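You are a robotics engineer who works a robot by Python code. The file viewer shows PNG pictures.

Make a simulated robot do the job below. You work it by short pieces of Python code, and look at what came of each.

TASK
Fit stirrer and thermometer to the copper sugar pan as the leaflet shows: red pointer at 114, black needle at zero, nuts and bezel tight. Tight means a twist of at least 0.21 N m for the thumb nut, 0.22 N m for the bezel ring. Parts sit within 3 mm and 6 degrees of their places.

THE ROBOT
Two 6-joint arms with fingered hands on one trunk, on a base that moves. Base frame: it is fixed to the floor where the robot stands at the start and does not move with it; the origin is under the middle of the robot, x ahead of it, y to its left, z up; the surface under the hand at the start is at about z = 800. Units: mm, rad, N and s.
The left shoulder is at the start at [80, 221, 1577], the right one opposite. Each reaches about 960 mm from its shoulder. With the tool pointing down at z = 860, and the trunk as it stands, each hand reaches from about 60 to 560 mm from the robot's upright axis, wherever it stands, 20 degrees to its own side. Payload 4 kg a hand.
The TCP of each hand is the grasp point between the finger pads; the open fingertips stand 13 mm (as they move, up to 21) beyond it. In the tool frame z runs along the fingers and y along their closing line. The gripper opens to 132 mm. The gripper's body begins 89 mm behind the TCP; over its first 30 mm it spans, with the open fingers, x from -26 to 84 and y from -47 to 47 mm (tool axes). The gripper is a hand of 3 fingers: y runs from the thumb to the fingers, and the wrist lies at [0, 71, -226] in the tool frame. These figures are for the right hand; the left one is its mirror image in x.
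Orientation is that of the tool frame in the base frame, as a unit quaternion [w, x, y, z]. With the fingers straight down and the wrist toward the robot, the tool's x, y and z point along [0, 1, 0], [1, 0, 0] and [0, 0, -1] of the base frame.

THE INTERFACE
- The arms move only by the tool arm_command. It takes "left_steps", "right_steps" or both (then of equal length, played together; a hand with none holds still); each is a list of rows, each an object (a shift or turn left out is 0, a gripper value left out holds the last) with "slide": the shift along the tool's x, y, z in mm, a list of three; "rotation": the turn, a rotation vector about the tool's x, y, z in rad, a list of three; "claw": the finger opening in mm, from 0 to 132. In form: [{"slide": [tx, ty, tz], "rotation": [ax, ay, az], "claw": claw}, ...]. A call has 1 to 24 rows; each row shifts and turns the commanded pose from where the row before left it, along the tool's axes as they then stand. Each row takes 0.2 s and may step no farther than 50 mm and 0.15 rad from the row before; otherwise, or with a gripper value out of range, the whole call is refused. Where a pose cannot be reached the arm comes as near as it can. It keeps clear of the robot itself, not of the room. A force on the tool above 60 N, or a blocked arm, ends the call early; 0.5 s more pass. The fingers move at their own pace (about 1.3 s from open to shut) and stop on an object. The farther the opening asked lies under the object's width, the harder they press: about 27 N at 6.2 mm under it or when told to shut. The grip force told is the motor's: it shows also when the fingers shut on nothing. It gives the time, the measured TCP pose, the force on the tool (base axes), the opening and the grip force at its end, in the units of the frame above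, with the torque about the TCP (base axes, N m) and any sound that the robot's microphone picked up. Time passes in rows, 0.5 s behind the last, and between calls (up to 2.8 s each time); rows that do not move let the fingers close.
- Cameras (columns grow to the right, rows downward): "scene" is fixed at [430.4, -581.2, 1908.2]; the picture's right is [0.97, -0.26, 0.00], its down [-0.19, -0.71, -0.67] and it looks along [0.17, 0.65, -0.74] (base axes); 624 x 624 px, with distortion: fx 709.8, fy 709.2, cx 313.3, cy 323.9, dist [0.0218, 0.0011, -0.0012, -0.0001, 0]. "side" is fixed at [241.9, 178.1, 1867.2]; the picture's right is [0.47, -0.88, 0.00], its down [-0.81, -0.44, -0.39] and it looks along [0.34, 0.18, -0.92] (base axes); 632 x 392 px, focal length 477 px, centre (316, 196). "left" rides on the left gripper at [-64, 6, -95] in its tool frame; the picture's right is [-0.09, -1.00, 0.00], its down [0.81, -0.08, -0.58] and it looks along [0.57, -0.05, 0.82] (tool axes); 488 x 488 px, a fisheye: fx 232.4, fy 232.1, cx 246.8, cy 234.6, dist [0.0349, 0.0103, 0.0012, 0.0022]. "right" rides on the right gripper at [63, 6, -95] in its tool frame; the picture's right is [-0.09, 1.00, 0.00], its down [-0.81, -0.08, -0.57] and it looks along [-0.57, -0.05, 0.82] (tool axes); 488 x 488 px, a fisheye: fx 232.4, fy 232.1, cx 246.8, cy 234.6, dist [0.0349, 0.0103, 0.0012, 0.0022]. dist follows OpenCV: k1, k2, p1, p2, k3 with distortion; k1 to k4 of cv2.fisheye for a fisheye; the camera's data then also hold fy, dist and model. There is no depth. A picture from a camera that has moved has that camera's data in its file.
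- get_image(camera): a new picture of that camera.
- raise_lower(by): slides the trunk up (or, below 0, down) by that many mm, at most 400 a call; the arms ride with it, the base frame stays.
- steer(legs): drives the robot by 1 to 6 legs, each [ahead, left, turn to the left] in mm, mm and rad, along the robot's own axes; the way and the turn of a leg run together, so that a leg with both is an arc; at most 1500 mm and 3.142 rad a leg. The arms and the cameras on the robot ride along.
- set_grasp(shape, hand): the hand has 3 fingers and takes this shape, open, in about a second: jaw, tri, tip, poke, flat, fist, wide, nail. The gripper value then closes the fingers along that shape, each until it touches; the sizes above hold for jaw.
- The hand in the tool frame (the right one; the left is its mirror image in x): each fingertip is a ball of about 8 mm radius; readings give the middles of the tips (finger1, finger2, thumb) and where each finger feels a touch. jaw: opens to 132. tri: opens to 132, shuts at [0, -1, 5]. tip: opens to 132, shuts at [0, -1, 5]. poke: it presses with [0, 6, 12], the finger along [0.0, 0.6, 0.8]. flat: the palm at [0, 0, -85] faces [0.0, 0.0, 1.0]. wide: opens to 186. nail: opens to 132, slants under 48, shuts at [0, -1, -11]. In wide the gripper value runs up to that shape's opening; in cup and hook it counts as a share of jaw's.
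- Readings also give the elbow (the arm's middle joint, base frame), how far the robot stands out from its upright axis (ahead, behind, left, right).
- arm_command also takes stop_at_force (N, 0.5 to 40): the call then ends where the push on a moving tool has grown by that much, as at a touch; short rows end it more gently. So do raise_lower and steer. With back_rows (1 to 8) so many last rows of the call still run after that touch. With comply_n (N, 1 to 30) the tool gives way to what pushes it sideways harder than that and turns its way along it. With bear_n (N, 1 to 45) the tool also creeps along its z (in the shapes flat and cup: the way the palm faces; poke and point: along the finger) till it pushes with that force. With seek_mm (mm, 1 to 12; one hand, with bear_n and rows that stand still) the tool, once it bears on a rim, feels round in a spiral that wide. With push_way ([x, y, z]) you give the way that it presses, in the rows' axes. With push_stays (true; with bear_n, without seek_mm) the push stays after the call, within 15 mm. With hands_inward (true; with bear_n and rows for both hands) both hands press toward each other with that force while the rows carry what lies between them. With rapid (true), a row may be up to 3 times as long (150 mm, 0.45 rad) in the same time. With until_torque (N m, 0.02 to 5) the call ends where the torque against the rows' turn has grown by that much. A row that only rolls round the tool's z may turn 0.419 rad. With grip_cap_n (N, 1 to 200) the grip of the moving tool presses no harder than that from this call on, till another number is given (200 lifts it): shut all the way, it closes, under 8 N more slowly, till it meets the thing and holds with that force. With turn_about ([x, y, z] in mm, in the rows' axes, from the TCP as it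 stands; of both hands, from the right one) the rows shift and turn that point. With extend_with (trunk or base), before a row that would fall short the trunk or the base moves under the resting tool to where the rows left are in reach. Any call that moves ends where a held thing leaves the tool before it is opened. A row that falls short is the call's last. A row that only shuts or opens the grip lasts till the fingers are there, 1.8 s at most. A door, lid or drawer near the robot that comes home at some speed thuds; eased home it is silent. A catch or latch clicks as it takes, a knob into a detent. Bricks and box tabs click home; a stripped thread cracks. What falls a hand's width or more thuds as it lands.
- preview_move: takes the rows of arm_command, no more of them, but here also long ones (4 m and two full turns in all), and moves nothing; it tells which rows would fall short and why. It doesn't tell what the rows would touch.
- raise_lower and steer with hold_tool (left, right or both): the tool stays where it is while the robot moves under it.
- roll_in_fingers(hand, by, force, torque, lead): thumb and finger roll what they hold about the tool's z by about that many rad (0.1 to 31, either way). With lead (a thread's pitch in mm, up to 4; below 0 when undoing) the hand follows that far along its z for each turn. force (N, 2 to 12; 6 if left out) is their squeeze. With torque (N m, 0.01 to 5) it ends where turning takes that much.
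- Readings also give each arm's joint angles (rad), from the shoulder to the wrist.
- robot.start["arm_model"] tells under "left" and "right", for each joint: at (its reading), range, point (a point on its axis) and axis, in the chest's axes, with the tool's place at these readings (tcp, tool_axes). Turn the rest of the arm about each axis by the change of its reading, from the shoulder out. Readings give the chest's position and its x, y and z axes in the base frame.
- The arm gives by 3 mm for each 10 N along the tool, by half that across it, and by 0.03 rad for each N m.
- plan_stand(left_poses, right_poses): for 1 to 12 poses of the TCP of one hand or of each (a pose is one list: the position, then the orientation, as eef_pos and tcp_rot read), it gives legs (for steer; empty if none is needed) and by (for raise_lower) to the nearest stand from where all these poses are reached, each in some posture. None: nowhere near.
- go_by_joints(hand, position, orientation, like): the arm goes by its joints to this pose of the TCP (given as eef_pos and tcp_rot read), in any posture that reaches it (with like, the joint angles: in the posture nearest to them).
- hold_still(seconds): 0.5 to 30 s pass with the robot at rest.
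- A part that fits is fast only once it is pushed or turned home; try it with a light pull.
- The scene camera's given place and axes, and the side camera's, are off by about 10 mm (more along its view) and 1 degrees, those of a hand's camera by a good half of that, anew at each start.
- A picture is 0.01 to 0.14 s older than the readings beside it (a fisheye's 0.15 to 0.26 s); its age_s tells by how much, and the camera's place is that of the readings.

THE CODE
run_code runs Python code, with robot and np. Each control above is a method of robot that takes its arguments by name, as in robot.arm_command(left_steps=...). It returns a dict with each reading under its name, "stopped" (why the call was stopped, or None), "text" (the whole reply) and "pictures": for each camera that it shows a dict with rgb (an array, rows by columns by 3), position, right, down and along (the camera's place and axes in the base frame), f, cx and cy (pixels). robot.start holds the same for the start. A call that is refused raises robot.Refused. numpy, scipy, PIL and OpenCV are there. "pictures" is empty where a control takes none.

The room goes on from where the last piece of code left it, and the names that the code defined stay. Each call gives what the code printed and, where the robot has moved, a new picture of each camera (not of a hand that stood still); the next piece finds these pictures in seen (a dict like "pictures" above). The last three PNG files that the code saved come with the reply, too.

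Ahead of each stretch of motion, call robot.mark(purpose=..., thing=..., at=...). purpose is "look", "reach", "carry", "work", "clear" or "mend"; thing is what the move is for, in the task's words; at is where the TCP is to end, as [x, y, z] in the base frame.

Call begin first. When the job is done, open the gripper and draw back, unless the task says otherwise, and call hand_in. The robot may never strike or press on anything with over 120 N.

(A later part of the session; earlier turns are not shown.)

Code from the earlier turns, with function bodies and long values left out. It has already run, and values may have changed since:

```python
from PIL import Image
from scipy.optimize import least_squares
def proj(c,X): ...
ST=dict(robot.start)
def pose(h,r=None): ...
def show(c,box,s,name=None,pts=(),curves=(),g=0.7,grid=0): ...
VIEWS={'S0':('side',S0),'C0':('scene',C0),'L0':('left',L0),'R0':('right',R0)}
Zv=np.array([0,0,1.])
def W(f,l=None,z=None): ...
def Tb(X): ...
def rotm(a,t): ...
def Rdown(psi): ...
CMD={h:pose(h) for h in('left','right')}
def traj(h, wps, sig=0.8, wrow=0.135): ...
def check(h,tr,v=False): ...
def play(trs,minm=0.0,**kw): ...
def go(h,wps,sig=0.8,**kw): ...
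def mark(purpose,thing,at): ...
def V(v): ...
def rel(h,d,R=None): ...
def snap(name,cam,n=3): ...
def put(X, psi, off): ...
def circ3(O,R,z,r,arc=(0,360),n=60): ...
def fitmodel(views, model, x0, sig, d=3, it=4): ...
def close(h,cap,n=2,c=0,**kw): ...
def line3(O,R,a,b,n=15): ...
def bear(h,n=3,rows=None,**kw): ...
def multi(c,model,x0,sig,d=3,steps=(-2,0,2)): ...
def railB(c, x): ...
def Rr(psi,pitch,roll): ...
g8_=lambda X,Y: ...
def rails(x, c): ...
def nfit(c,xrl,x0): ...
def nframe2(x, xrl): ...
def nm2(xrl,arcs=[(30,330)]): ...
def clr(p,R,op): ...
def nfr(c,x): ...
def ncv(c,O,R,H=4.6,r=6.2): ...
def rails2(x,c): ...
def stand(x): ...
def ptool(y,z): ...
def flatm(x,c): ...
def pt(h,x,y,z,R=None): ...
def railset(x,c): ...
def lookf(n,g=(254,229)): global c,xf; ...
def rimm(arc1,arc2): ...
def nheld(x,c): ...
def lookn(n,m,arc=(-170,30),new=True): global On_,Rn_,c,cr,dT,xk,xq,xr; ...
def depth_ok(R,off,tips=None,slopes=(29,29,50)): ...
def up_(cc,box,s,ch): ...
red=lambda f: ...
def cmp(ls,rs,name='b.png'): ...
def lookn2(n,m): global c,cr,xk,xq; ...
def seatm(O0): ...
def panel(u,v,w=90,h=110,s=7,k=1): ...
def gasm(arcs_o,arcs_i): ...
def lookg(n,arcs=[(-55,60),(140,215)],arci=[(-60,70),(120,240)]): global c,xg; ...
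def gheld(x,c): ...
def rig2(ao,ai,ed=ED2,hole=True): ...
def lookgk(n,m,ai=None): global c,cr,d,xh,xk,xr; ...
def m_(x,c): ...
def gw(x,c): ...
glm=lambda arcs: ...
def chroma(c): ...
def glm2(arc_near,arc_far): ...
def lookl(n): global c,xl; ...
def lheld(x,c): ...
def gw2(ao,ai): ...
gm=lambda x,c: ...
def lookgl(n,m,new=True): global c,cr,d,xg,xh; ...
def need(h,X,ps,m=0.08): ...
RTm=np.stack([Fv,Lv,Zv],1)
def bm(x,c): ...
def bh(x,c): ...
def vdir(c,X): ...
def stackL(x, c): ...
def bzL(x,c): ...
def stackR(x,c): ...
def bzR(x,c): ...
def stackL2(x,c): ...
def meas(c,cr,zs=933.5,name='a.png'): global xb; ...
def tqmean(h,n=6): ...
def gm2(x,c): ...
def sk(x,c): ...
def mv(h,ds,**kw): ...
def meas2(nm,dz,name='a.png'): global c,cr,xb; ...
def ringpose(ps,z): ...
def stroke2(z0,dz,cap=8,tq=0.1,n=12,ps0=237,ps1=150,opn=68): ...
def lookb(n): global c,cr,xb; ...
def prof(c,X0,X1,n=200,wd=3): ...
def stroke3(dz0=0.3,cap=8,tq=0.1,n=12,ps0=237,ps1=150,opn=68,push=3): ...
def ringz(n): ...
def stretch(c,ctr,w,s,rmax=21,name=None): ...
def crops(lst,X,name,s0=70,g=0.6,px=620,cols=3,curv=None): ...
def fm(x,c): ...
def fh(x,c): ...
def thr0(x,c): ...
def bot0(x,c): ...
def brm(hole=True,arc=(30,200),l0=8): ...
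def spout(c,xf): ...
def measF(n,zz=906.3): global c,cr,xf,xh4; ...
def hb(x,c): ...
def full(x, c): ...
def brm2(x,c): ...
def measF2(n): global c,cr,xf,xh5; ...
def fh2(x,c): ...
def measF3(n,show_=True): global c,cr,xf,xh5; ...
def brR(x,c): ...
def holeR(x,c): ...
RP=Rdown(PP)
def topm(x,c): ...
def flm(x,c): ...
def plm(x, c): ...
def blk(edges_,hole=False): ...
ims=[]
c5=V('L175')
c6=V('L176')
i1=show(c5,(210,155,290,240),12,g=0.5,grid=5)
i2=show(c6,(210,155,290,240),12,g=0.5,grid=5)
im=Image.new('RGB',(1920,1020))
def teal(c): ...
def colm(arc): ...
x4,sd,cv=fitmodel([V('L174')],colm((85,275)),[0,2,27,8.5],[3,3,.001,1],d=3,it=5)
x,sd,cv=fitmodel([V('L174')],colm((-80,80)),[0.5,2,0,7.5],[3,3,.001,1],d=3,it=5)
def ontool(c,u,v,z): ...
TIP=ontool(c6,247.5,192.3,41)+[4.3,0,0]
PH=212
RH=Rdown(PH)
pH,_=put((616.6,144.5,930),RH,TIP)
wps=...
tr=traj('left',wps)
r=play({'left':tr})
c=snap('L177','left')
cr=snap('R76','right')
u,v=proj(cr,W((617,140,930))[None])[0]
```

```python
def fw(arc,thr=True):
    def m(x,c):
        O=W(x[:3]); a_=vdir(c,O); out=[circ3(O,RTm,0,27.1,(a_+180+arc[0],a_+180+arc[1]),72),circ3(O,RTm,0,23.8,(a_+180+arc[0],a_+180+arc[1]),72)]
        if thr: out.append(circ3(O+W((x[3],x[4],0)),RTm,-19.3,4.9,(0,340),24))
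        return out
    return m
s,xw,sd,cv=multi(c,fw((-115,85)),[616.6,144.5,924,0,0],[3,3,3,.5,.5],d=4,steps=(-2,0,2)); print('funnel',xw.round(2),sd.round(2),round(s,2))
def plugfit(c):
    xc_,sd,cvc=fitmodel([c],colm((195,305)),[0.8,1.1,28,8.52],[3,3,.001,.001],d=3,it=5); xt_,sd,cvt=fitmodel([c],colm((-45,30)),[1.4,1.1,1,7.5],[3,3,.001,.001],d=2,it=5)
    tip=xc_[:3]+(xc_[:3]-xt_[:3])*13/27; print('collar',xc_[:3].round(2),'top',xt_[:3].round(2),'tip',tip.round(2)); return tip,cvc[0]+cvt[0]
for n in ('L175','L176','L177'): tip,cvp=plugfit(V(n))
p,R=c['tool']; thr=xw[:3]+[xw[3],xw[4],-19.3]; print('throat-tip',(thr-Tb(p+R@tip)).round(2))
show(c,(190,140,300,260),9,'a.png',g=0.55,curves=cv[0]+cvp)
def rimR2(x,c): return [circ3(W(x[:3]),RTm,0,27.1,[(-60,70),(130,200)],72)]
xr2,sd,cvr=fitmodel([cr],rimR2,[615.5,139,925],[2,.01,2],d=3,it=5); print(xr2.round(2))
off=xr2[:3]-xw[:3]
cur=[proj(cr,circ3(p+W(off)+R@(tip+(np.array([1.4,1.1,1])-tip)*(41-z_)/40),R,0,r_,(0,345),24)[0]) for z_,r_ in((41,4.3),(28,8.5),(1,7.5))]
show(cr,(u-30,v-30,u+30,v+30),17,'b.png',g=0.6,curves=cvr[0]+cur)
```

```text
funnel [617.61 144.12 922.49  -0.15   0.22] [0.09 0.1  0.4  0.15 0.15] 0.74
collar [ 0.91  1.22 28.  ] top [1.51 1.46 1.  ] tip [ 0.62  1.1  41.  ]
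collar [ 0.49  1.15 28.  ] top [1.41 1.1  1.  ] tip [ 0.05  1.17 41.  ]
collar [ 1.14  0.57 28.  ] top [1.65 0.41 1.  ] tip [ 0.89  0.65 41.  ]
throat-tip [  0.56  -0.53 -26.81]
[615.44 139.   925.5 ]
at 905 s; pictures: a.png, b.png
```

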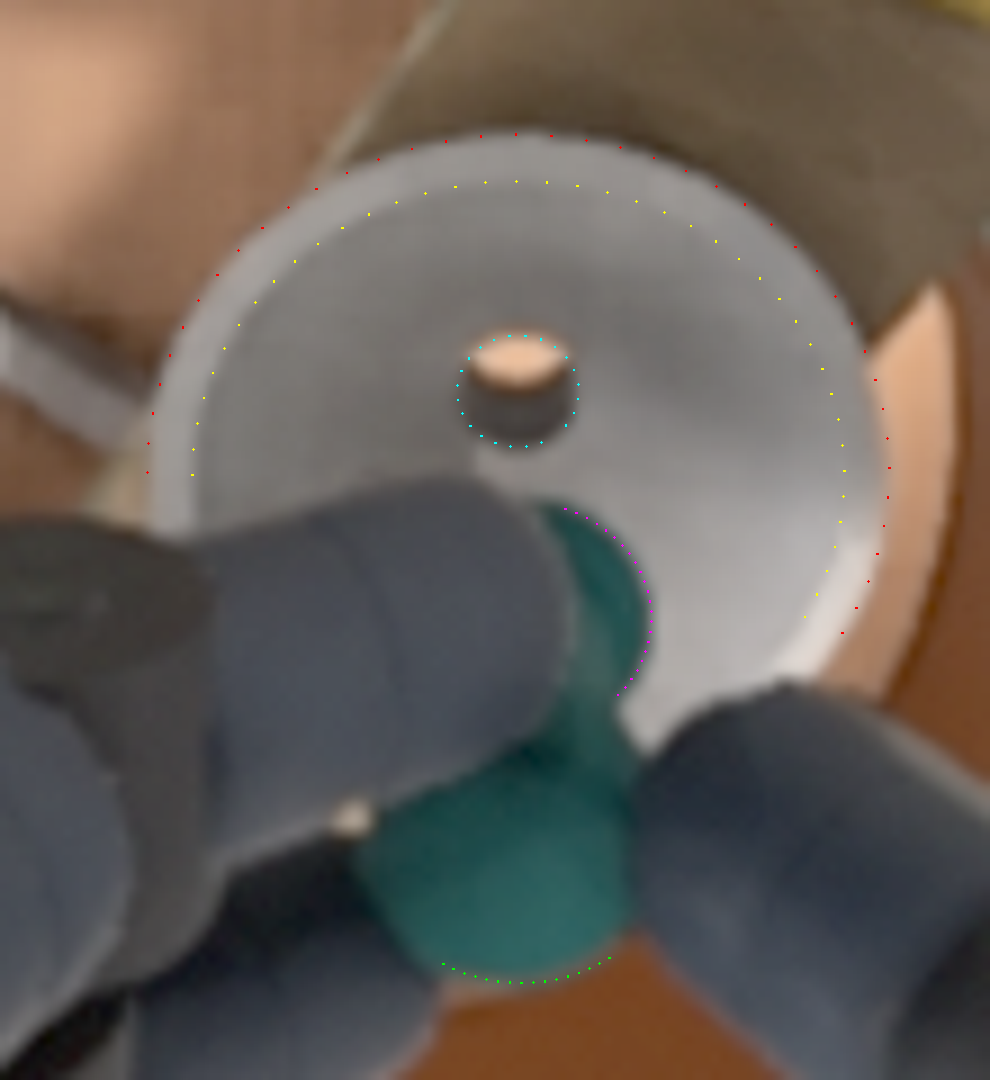

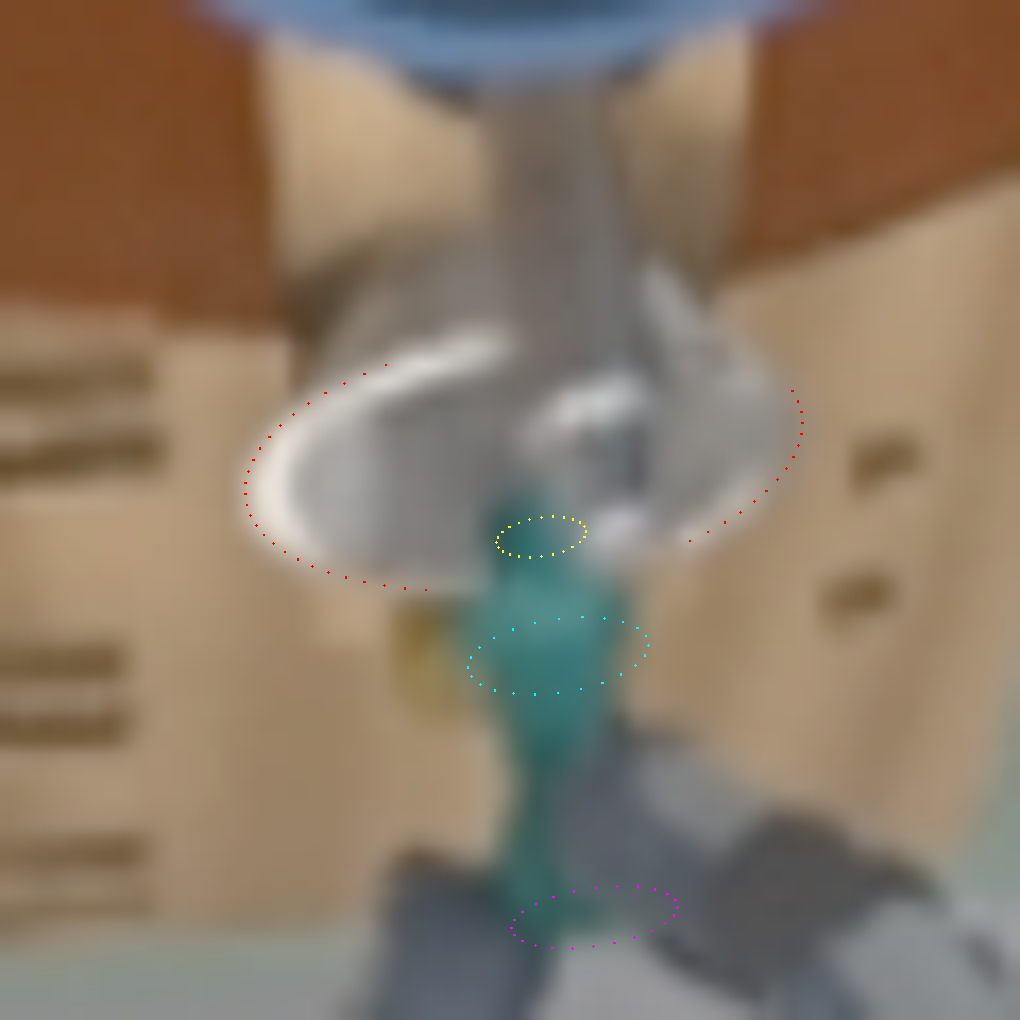

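```python
def plugfit(c):
    xc_,sd,cvc=fitmodel([c],colm((195,305)),[2.4,0.6,30.5,8.68],[3,3,.001,.001],d=3,it=5); xt_,sd,cvt=fitmodel([c],colm((-45,30)),[2,0.6,1.5,7.55],[3,3,.001,.001],d=2,it=5)
    tip=xc_[:3]+(xc_[:3]-xt_[:3])*12.8/29; print('collar',xc_[:3].round(2),'top',xt_[:3].round(2),'tip',tip.round(2)); return tip,cvc[0]+cvt[0]
tip,cvp=plugfit(c); d=thr-Tb(p+R@tip); print(d)
r=go('left',[rel('left',(d[0],d[1],-10))+(6,),rel('left',(d[0],d[1],d[2]+4))+(5,)],sig=0.6); print(r.get('left_touch'))
DTH=xw[3:].copy()
def measP(n):
    global c,cr,xw,tip
    c=snap('L%d'%n,'left'); cr=snap('R_%d'%n,'right')
    s,x_,sd,cv=multi(c,fw((-110,55),False),xw[:3],[3,3,1.5],d=3,steps=(-1.5,0,1.5)); xw=np.r_[x_,DTH]; print('funnel',x_.round(2),sd.round(2),round(s,2))
    tip,cvp=plugfit(c); p,R=c['tool']; d=xw[:3]+[DTH[0],DTH[1],-19.3]-Tb(p+R@tip); print('throat-tip',d.round(2))
    i1=show(c,(190,145,310,265),8,g=0.55,curves=cv[0]+cvp)
    off=xr2[:3]-xw[:3]; u,v=proj(cr,W((617,140,930))[None])[0]
    cur=[proj(cr,circ3(p+W(off)+R@(tip+(np.array([2,.6,1.5])-tip)*(43.3-z_)/41.8),R,0,r_,(0,345),24)[0]) for z_,r_ in((43.3,4.3),(30.5,8.7),(1.5,7.5))]
    i2=show(cr,(u-28,v-28,u+28,v+28),17,g=0.6,curves=cur)
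    im=Image.new('RGB',(1920,960)); im.paste(i1,(0,0)); im.paste(i2,(960,0)); im.save('a.png'); return d
d=measP(178)
```

```text
collar [ 2.51  0.41 30.5 ] top [1.99 0.37 1.5 ] tip [ 2.74  0.42 43.3 ]
[ -0.61   0.92 -24.51]
left T [618.1 144.2 951. ] psi -148.1 tilt 0.2 d_cmd [ 1.8 -2.6  0.5] 0.3 deg F [-0.   0.4 -0.4] Tq [ 0.02  0.02 -0.01] gap 6.2 grip 3.1
[[-5.1, 5.3, 4.6], [8.5, 7.0, 5.5], [0.7, -6.0, 4.7]]
funnel [617.51 145.29 923.27] [0.15 0.12 0.56] 0.74
collar [ 2.84  0.38 30.5 ] top [1.74 1.45 1.5 ] tip [ 3.32 -0.1  43.3 ]
throat-tip [-0.85  1.39 -3.22]
at 907 s; pictures: scene, left, side, a.png
```

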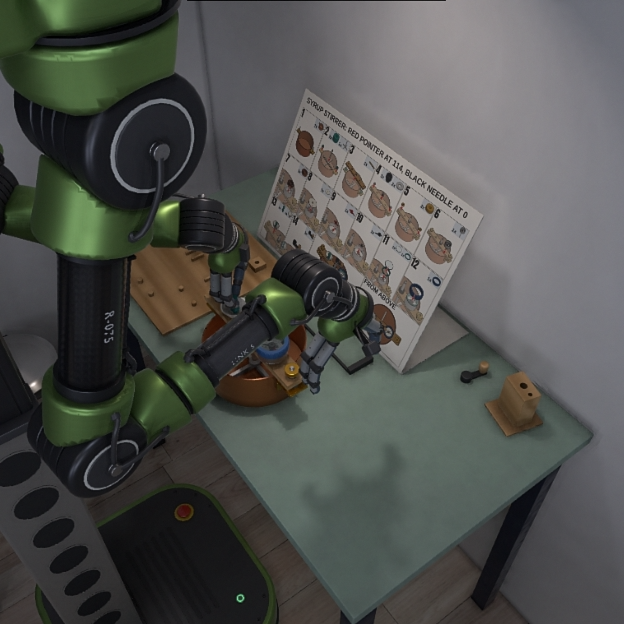

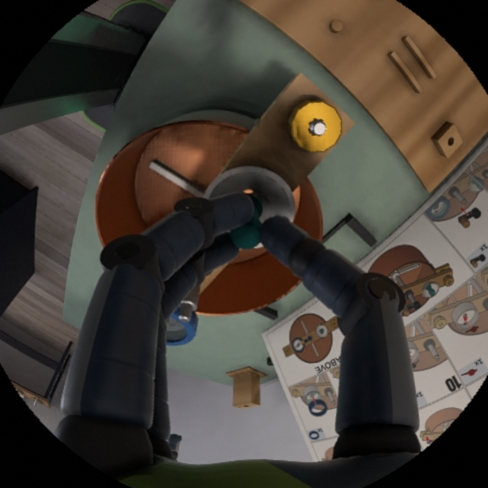

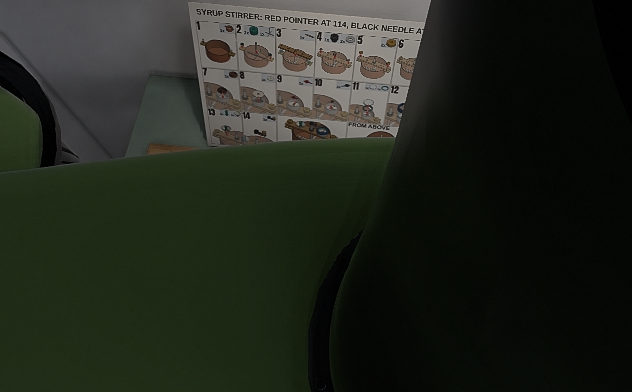

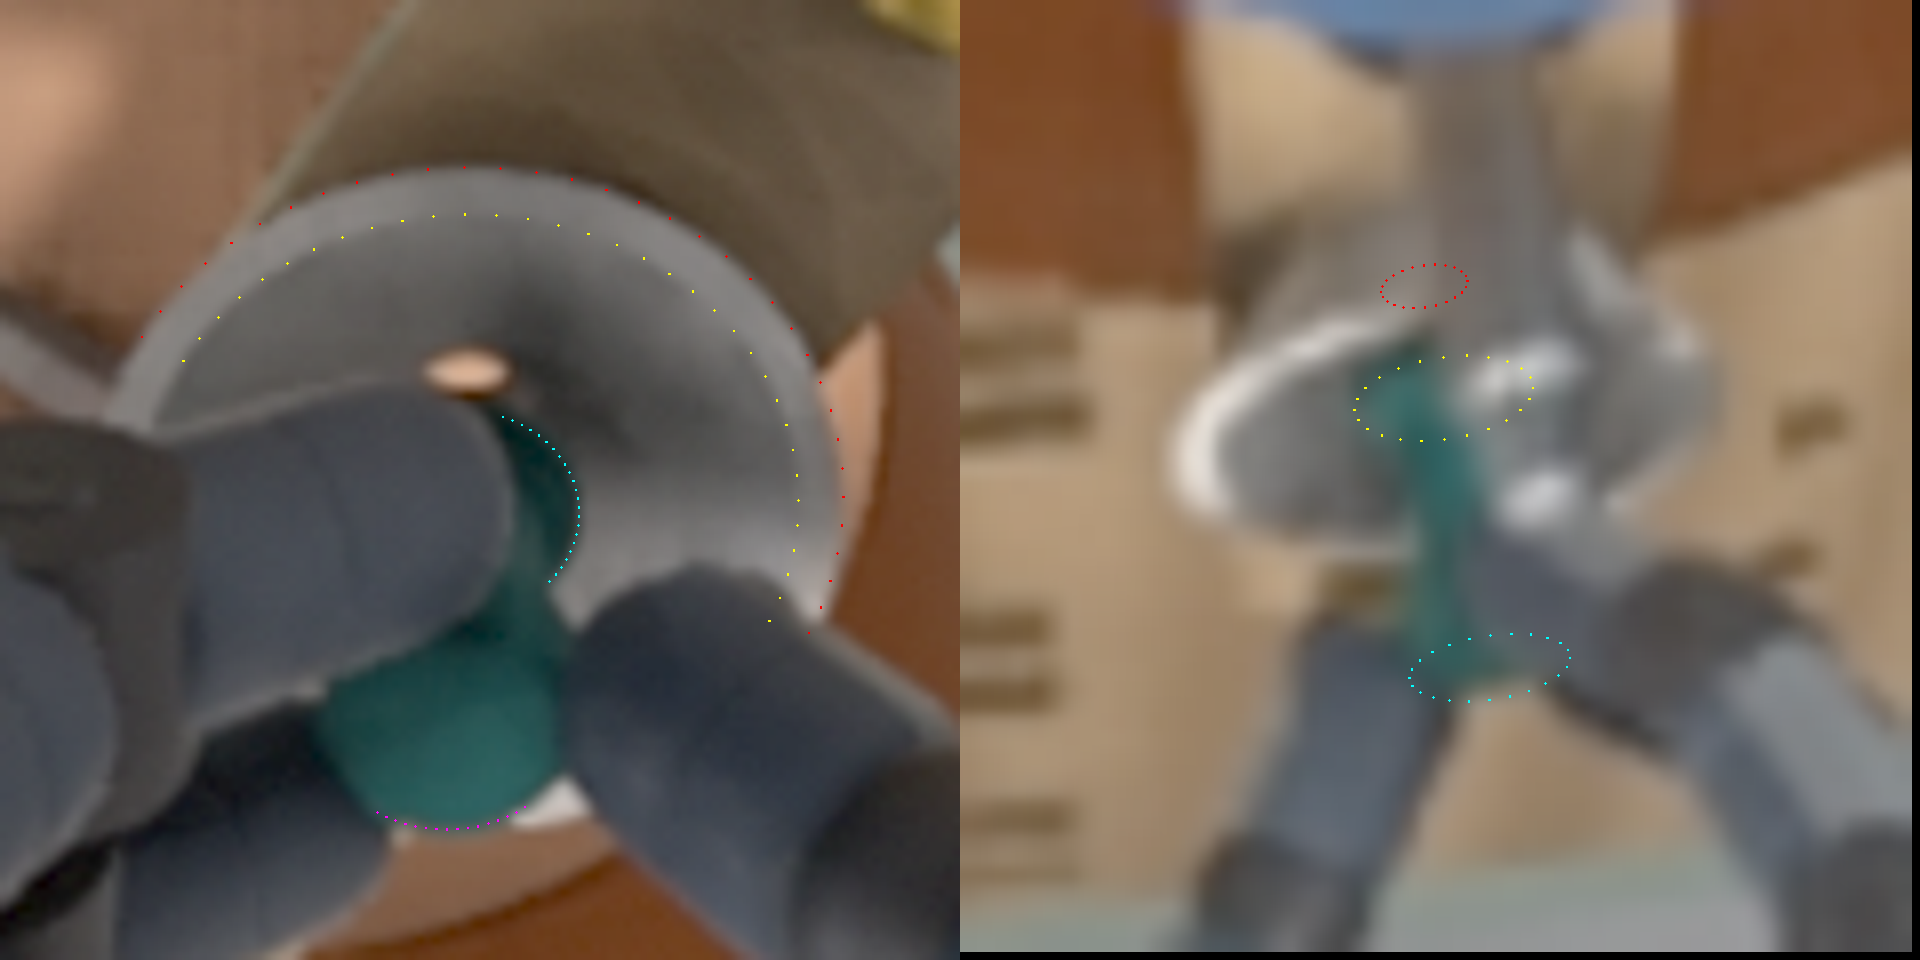

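```python
r=mv('left',[(-0.5,1.2,-1.2),(0,0,-1.3)]); d=measP(179)
```

```text
left T [615.5 146.6 948.6] psi -148.1 tilt 0.2 d_cmd [-0.3 -1.5  0.6] 0.3 deg F [-0.1  0.3  0.6] Tq [ 0.02  0.   -0.02] gap 6.2 grip 3.1
funnel [617.96 144.86 923.46] [0.16 0.13 0.57] 0.64
collar [ 3.11  0.39 30.5 ] top [1.83 0.99 1.5 ] tip [ 3.67  0.12 43.3 ]
throat-tip [ 0.1   0.18 -0.53]
at 908 s; pictures: scene, side, a.png
```

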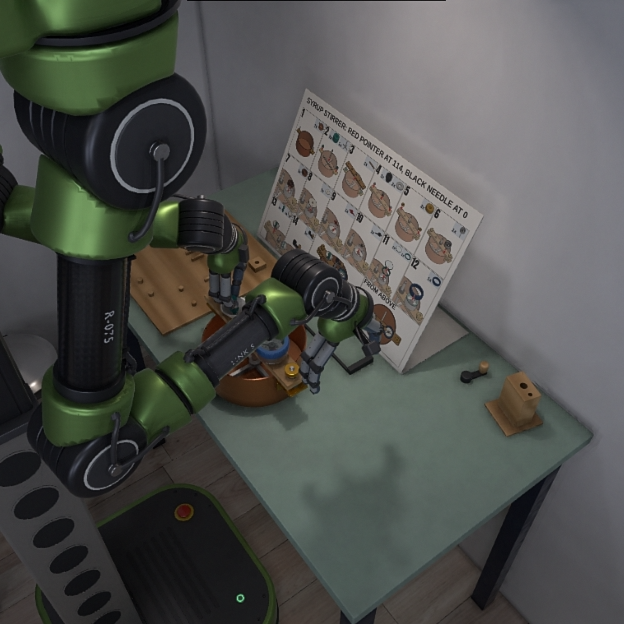

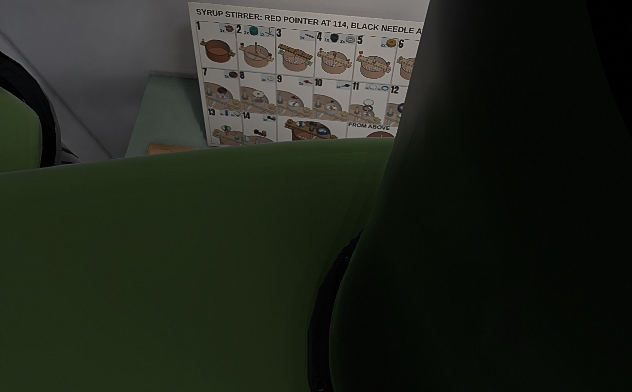

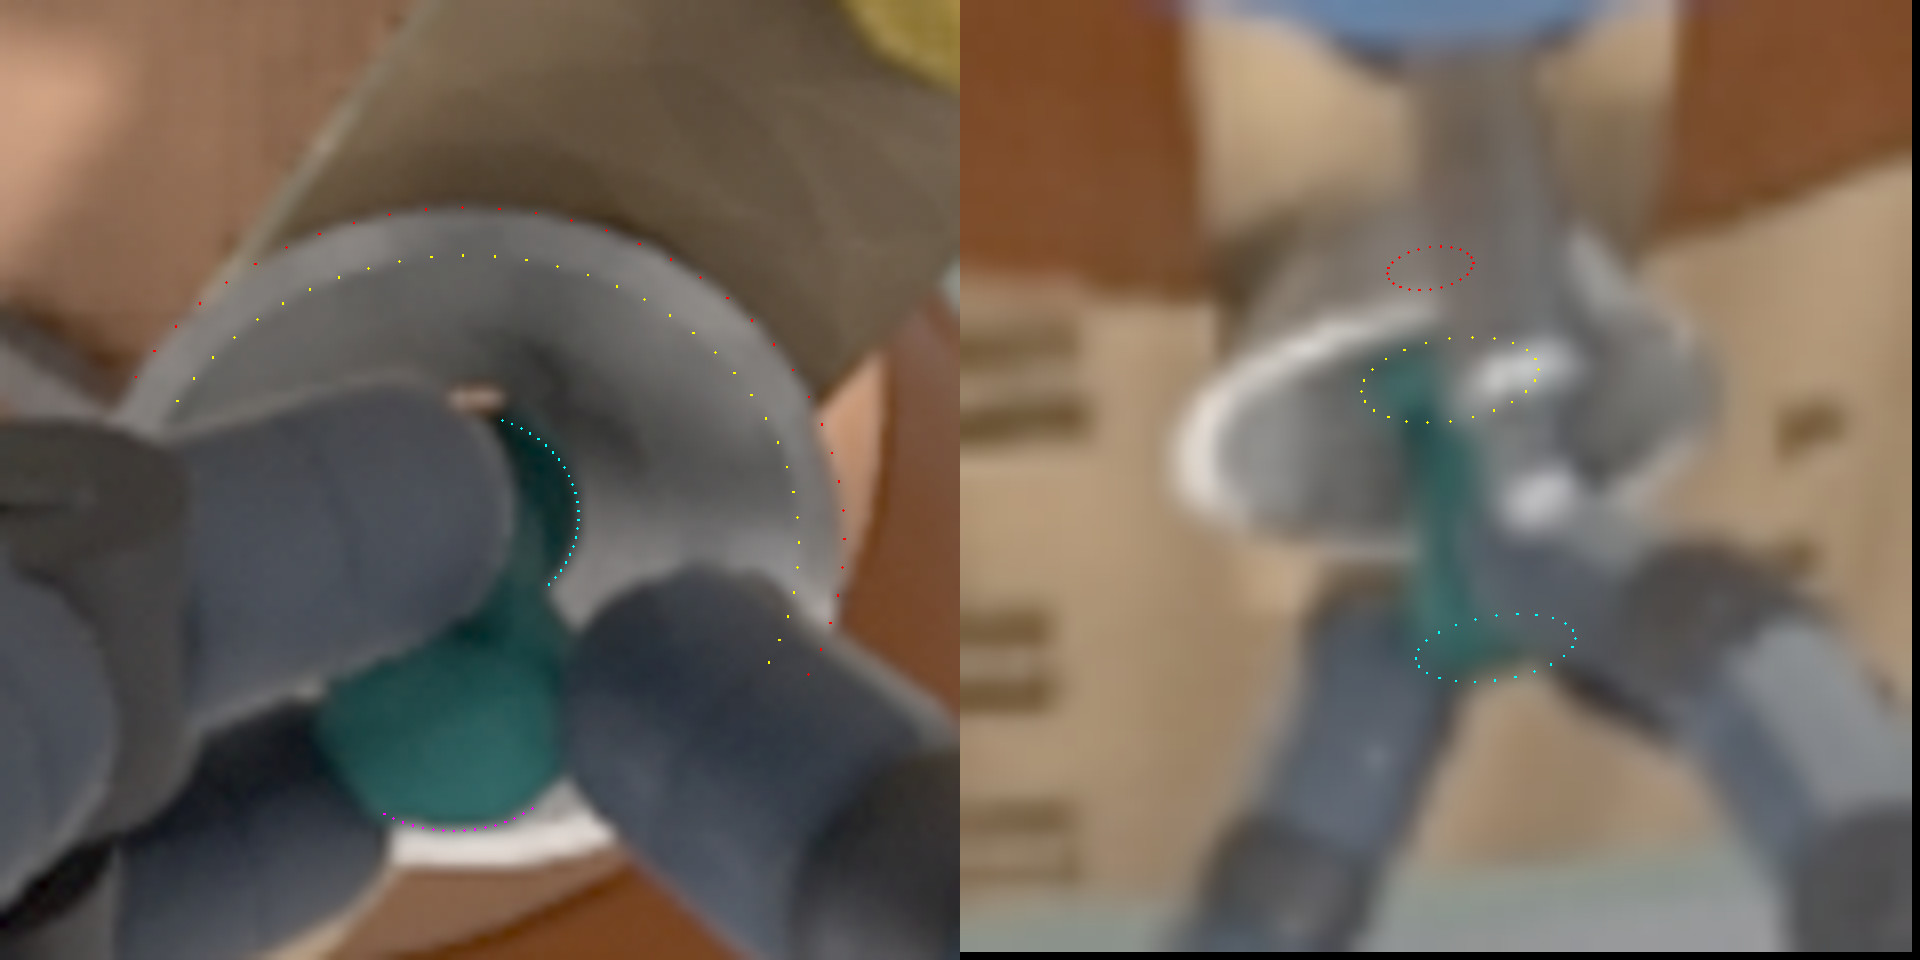

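```python
r=mv('left',[(0,0,-1.0)]*3,stop_at_force=1.5); print(r.get('left_touch')); d=measP(180)
```

```text
left T [614.9 145.9 946.6] psi -148.1 tilt 0.3 d_cmd [-0.9 -2.2  1.6] 0.3 deg F [ 0.1 -0.5 -0.1] Tq [-0.02 -0.    0.02] gap 6.2 grip 4.0
[[-4.8, 4.7, 5.2], [8.4, 7.2, 6.6], [0.8, -6.5, 3.9]]
funnel [617.9  145.47 923.3 ] [0.15 0.12 0.51] 0.71
collar [ 2.49  0.45 30.5 ] top [1.95 1.45 1.5 ] tip [ 2.73  0.01 43.3 ]
throat-tip [ 0.44 -0.07  2.31]
at 908 s; pictures: scene, left, side, a.png
```

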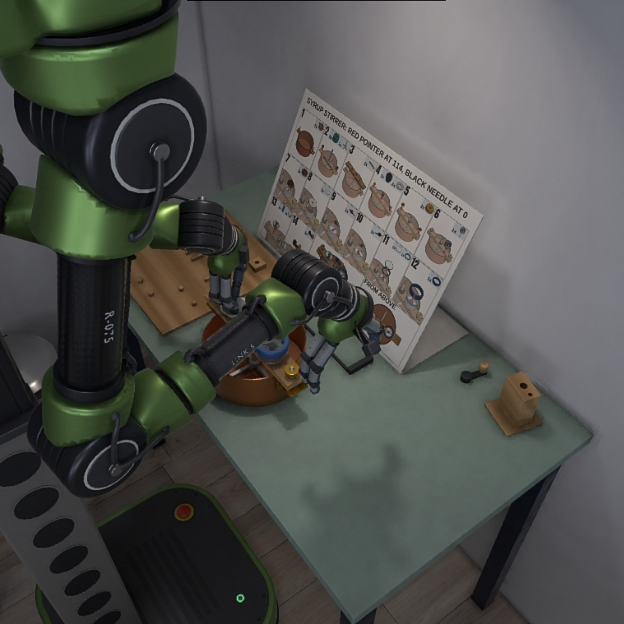

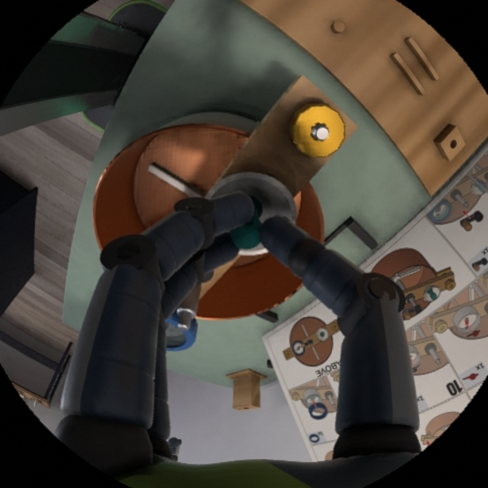

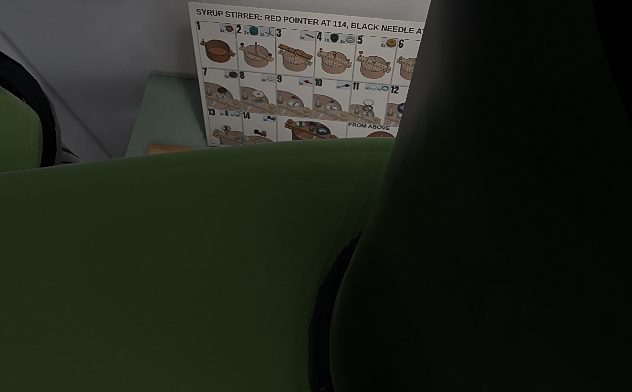

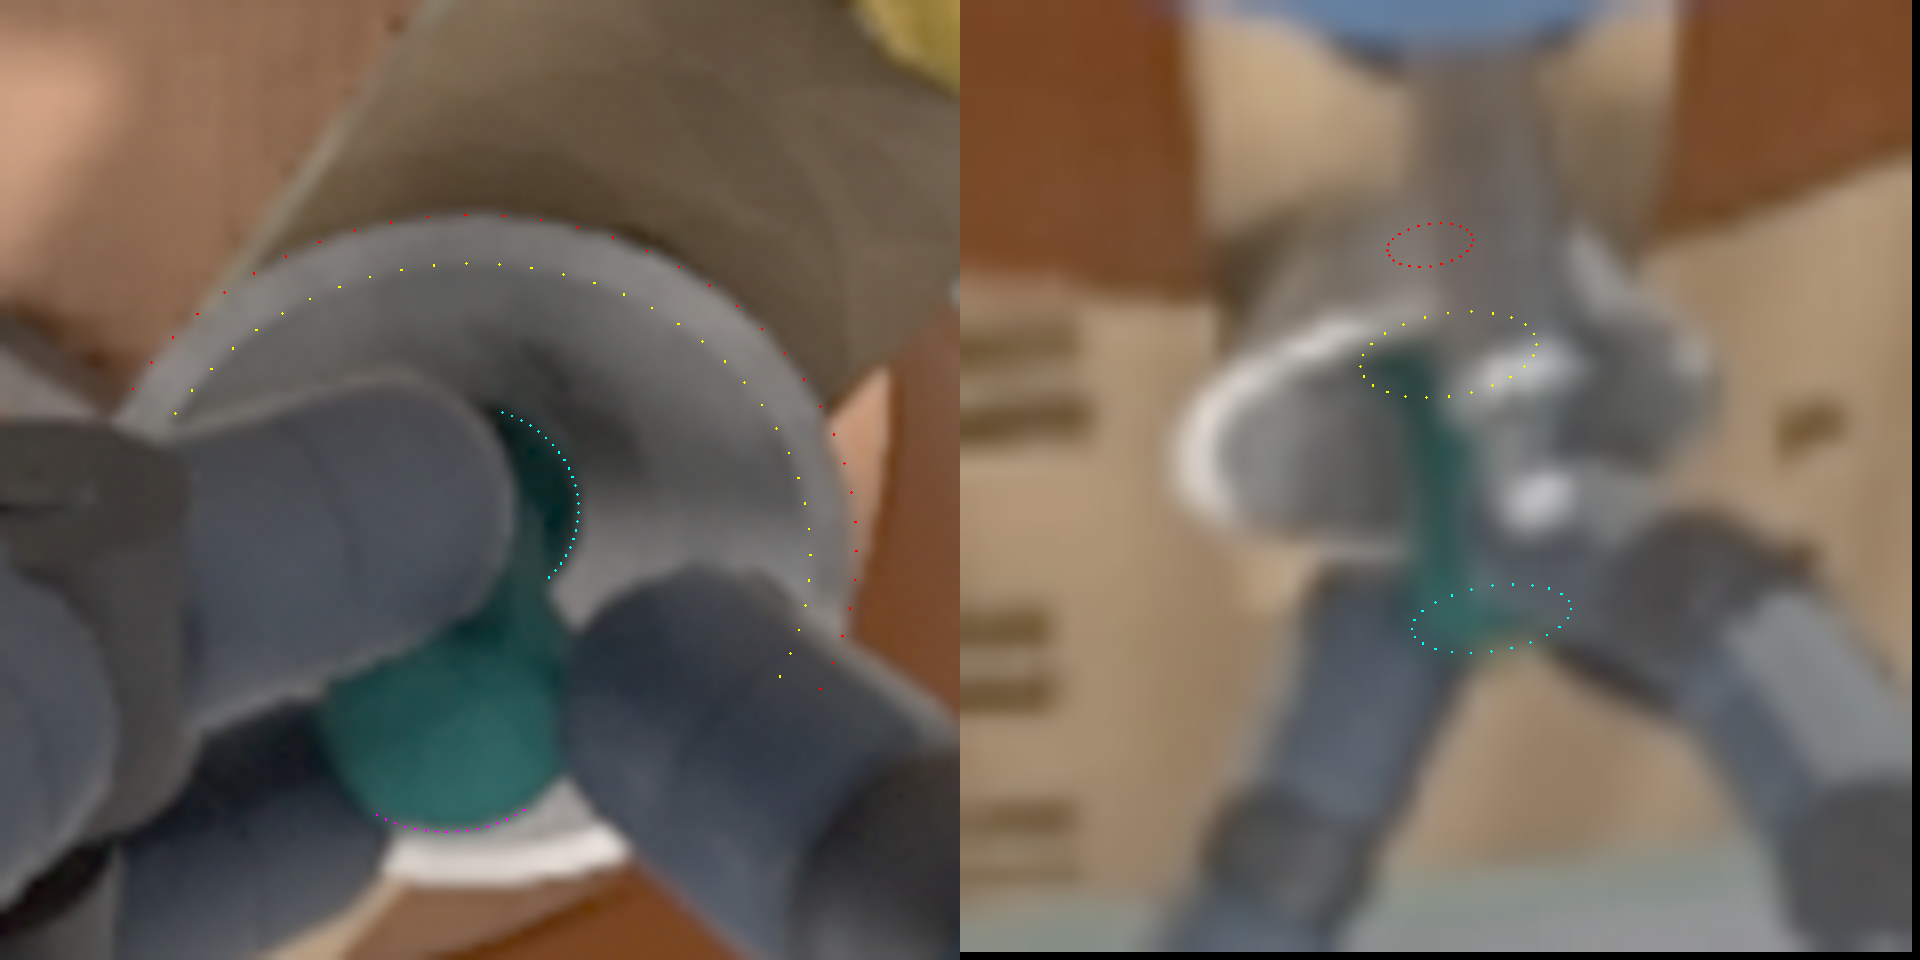

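```python
p_before=CMD['left'][0].copy()
r=mv('left',[(0.1,-0.15,-1.2)]*3+[(0,0,-1.2)]*7,stop_at_force=2); print(r.get('left_touch'),r['text'].split('\n')[0])
if r['stopped']: CMD['left']=(np.r_[(p_before+W((0.3,-0.45,0)))[:2],pose('left')[0][2]-0.8],RH)
d=measP(181); F,T=tqmean('left',1)
```

```text
STOPPED: stopped in row 7 (left hand): the force on the tool changed by as much as was asked; the commanded pose now lies on the row's line, as far along as the tool got
left T [615.6 145.5 939.9] psi -148.1 tilt 0.2 d_cmd [0. 0. 0.] 0.0 deg F [ 0.8 -0.1  0.5] Tq [-0.01  0.02  0.04] gap 7.2 grip 4.6
[[-5.2, 4.9, 3.7], [7.8, 6.1, 6.1], [-0.1, -5.8, 3.8]] clock: 910.2
funnel [616.83 144.93 923.71] [0.16 0.14 0.57] 0.62
collar [ 1.88  0.95 30.5 ] top [2.11 1.09 1.5 ] tip [ 1.77  0.88 43.3 ]
throat-tip [ 0.31 -0.51  8.61]
F [0.17 0.06 0.41] T [-0.03 -0.02  0.01] sd [0. 0. 0.]
at 911 s; pictures: scene, left, side, a.png
```

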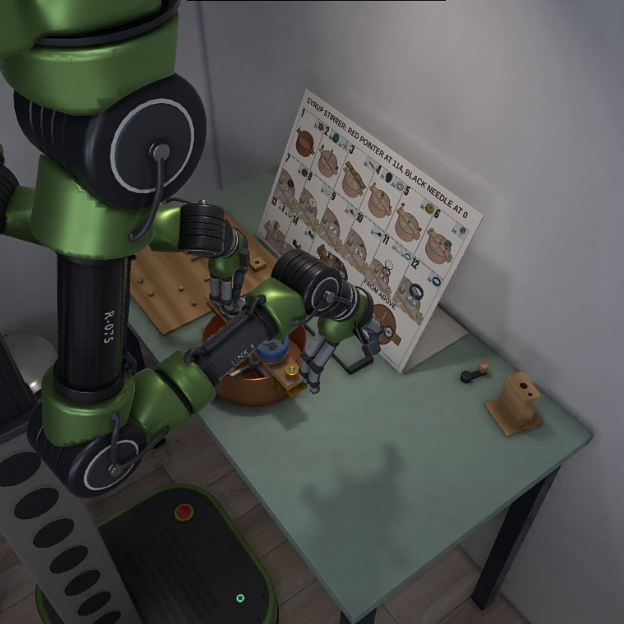

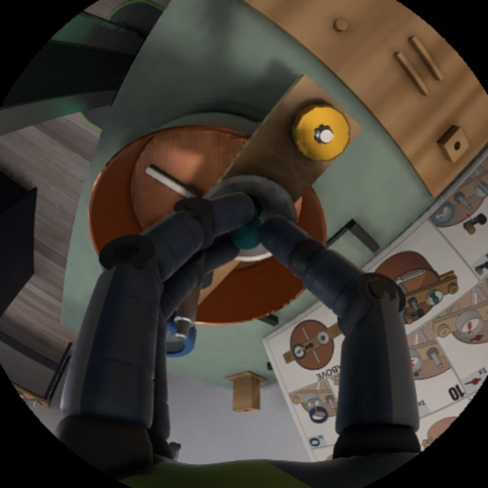

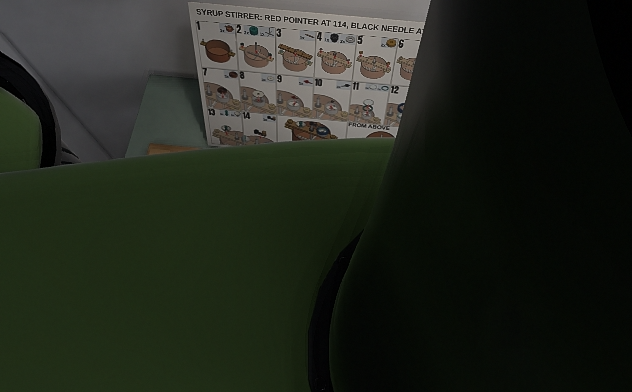

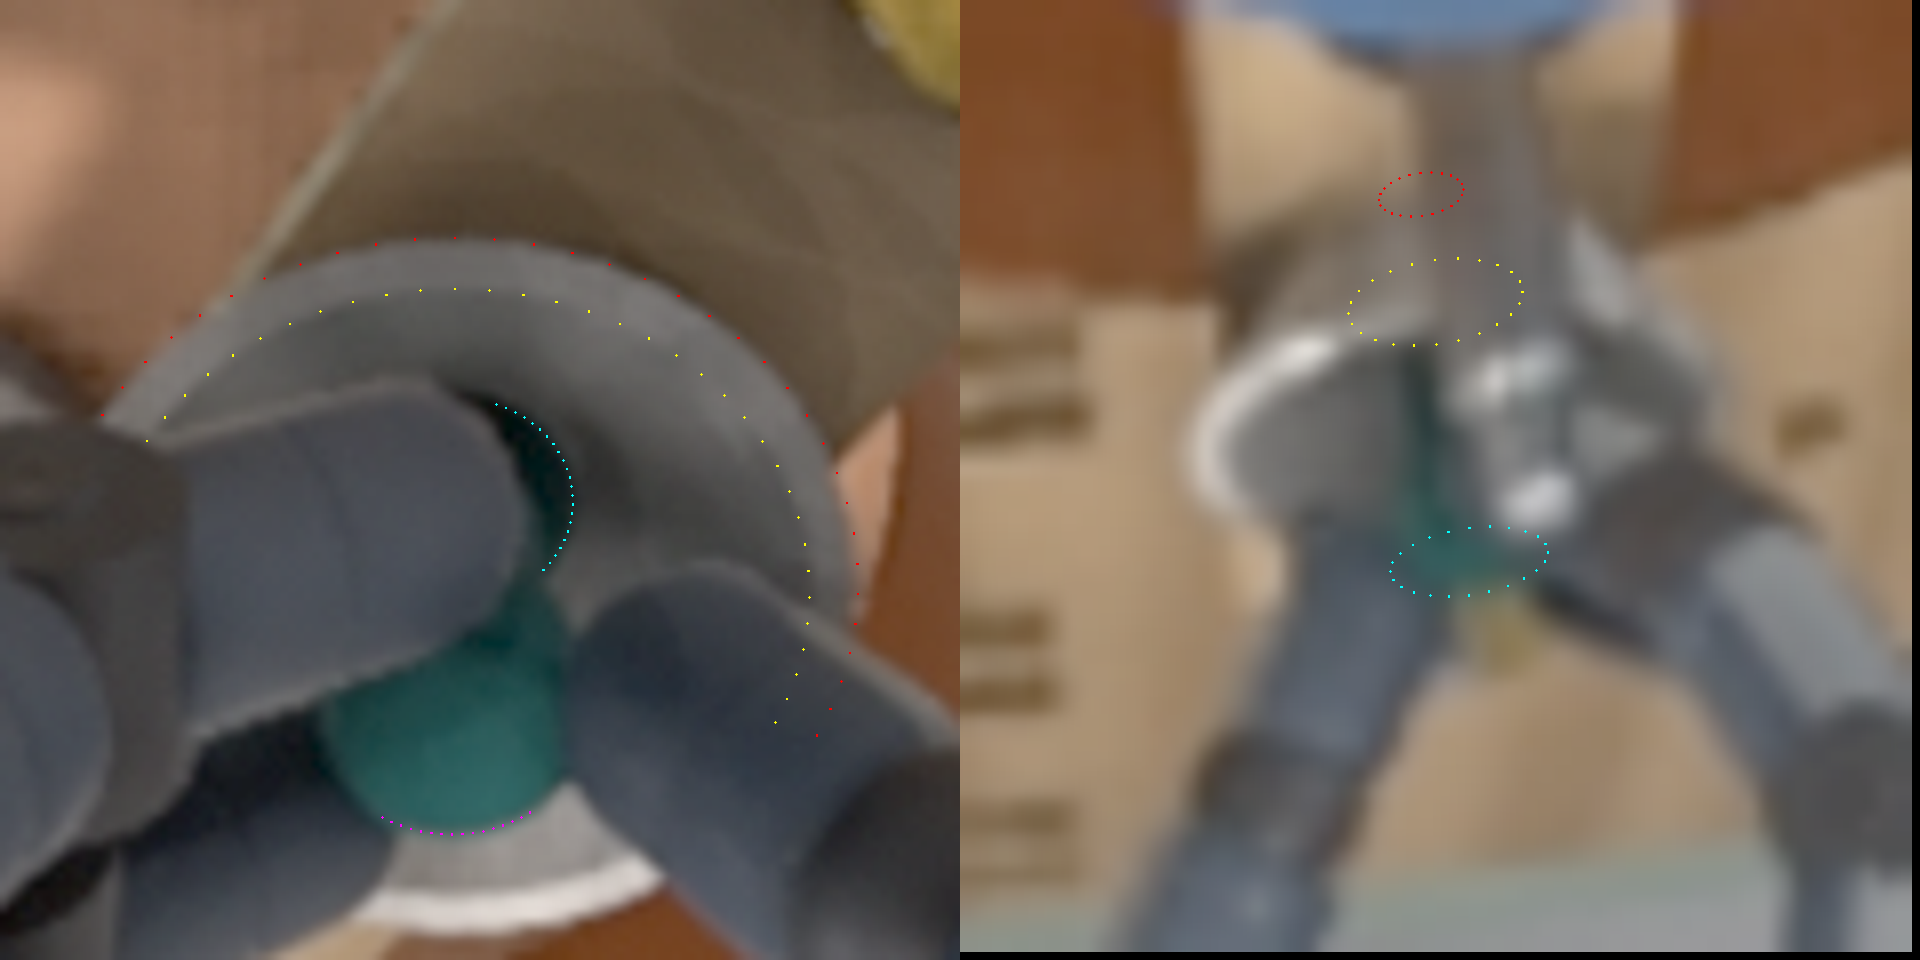

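```python
mark('work','plug',CMD['left'][0]-Zv*1)
r=close('left',12,1)
r=bear('left',6,rows=[{}]*5); print(r['text'].split('\n')[0],[l for l in r['text'].split('\n') if 'sound' in l or 'heard' in l or 'click' in l])
d=measP(182); F,T=tqmean('left',1)
```

```text
left T [616.2 145.5 939.7] psi -148.1 tilt 0.2 d_cmd [-0.  -2.2  0.6] 0.3 deg F [ 0.2 -0.6 -0.4] Tq [ 0.   -0.02  0.02] gap 6.7 grip 8.8
[[-12.0, 5.6, 4.0], [12.1, 12.3, 5.2], [0.6, -13.2, 4.0]] [[-4.8, 3.4, 4.0], [8.0, 7.3, 5.0], [-0.4, -6.1, 4.7]]
left T [616.4 144.7 938.7] psi -148.3 tilt 0.3 d_cmd [ 0.2 -2.9  0. ] 0.4 deg F [0.5 0.1 6.7] Tq [-0.03  0.04 -0.01] gap 6.9 grip 12.0
[[-11.8, 5.3, 4.3], [12.1, 12.3, 5.2], [-0.3, -11.3, 3.1]] [[-5.4, 4.1, 4.1], [7.6, 8.3, 5.3], [-0.3, -4.8, 3.3]] [0.43, 0.35, 4.5]
clock: 912.4 []
funnel [616.25 145.31 925.21] [0.15 0.12 0.5 ] 0.65
collar [ 3.06  0.86 30.5 ] top [2.96 1.5  1.5 ] tip [ 3.1   0.57 43.3 ]
throat-tip [-1.22  0.83 10.51]
F [-0.09 -0.09  5.8 ] T [-0.   -0.01  0.  ] sd [0. 0. 0.]
at 913 s; pictures: scene, side, a.png
```

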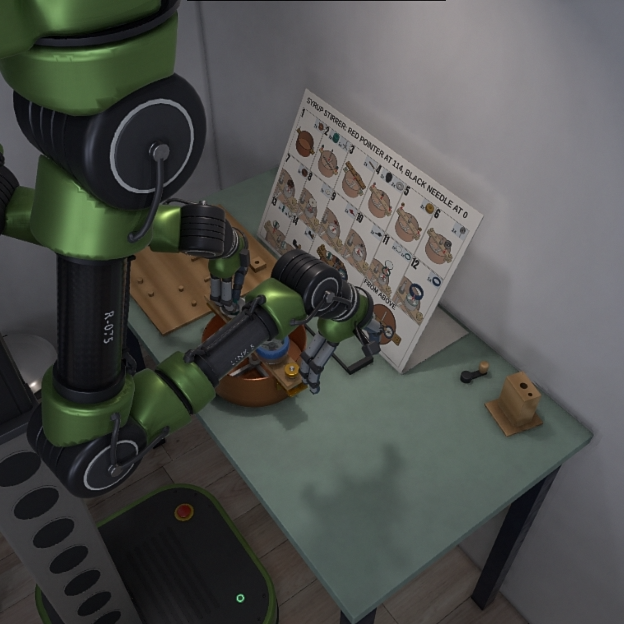

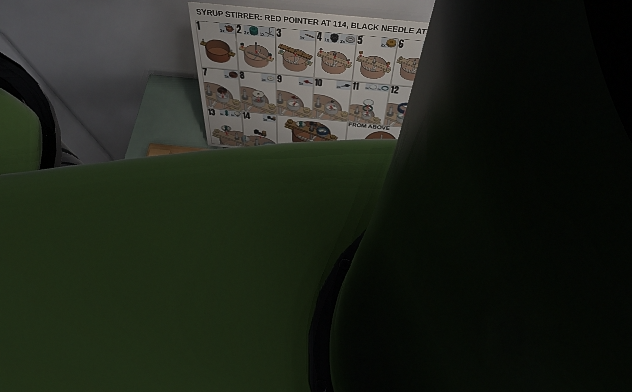

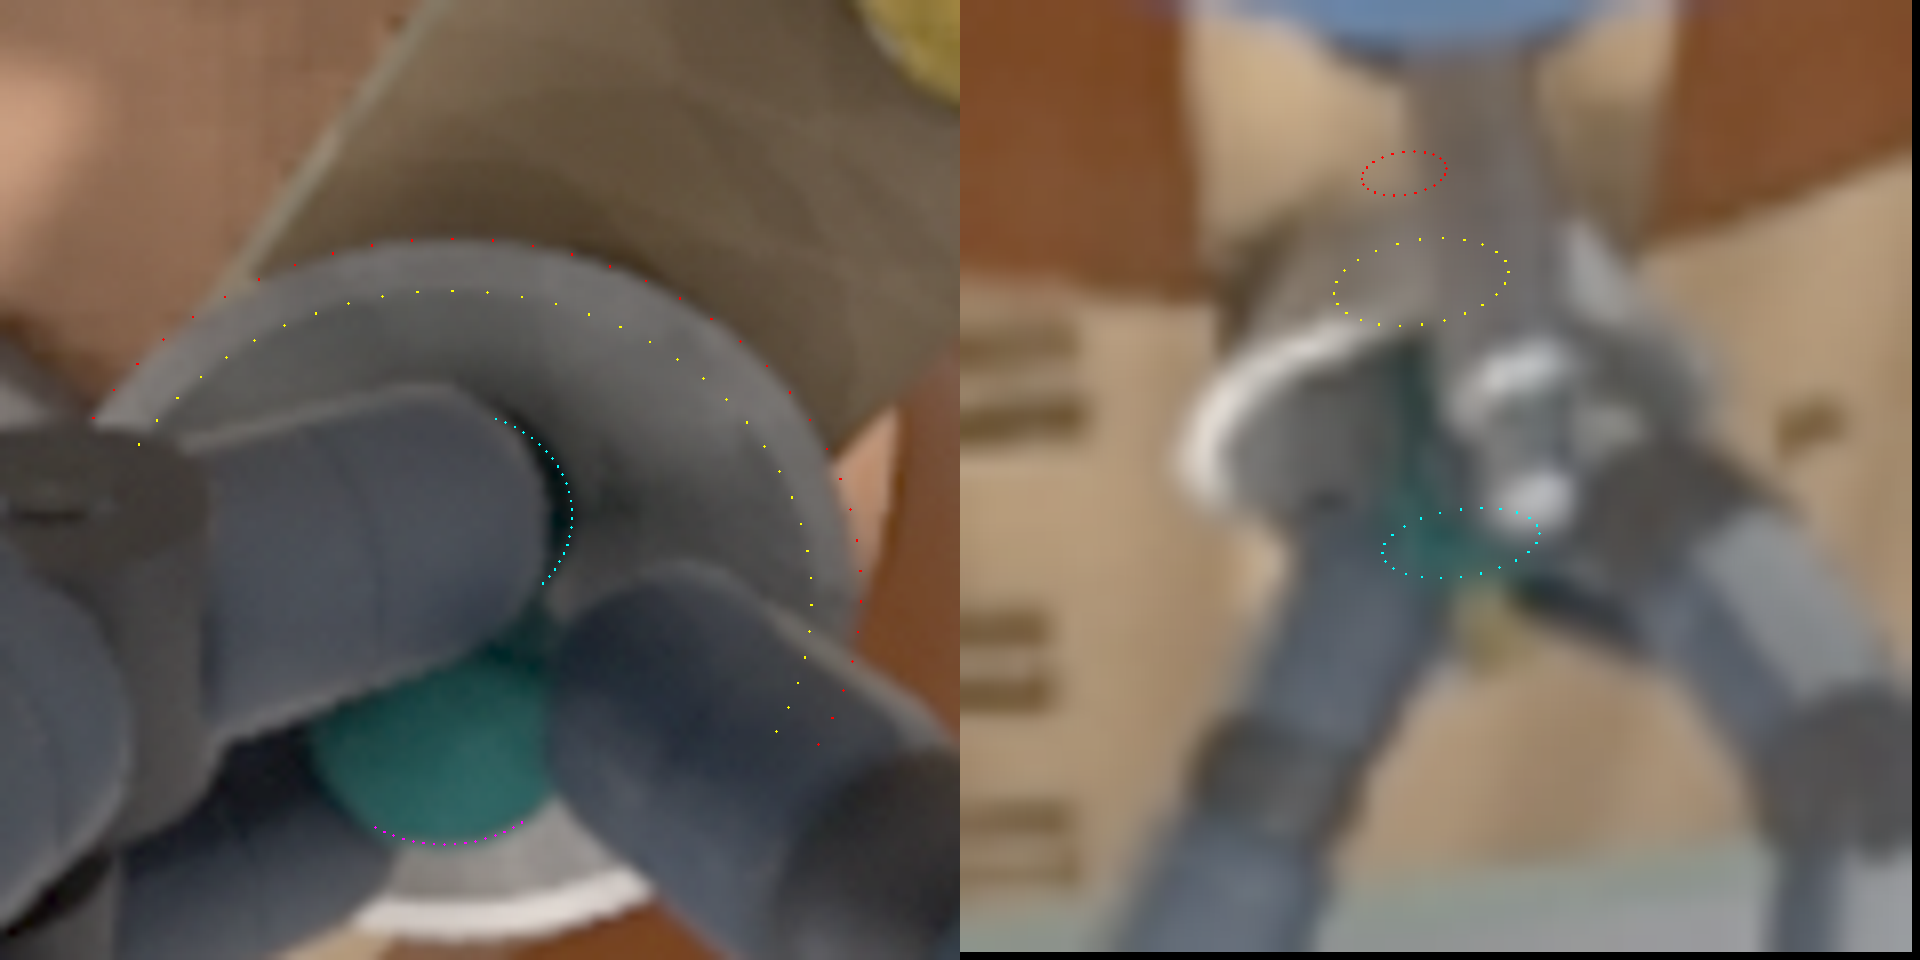

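```python
cs=snap('S_d','scene',6); cr=snap('R77','right',6)
show(cs,(400,300,610,460),9,'a.png',g=0.7,grid=20)
show(cr,(0,40,150,230),8,'b.png',g=0.7,grid=20)
X=W((950,-192,812)); cand=[]
for n,(cam,c_) in VIEWS.items():
    if cam not in('left','right'): continue
    c_=V(n); d=X-c_['position']; uv=proj(c_,X[None])[0]
    if np.linalg.norm(d)<330 and 20<uv[0]<470 and 20<uv[1]<440: cand.append((n,round(np.linalg.norm(d)),Tb(c_['position']).round(0).tolist(),uv.round(0).tolist()))
print(cand); print(ST['stands out'],ST['trunk travel left (down, up)'])
```

```text
[('R18', 302, [901.0, -357.0, 1061.0], [294.0, 225.0]), ('R19', 284, [901.0, -357.0, 1038.0], [297.0, 235.0]), ('R20', 263, [913.0, -360.0, 1011.0], [311.0, 246.0])]
[452.0, 290.0, 346.0, 303.0] [-837.0, 3.0]
at 913 s; pictures: a.png, b.png
```

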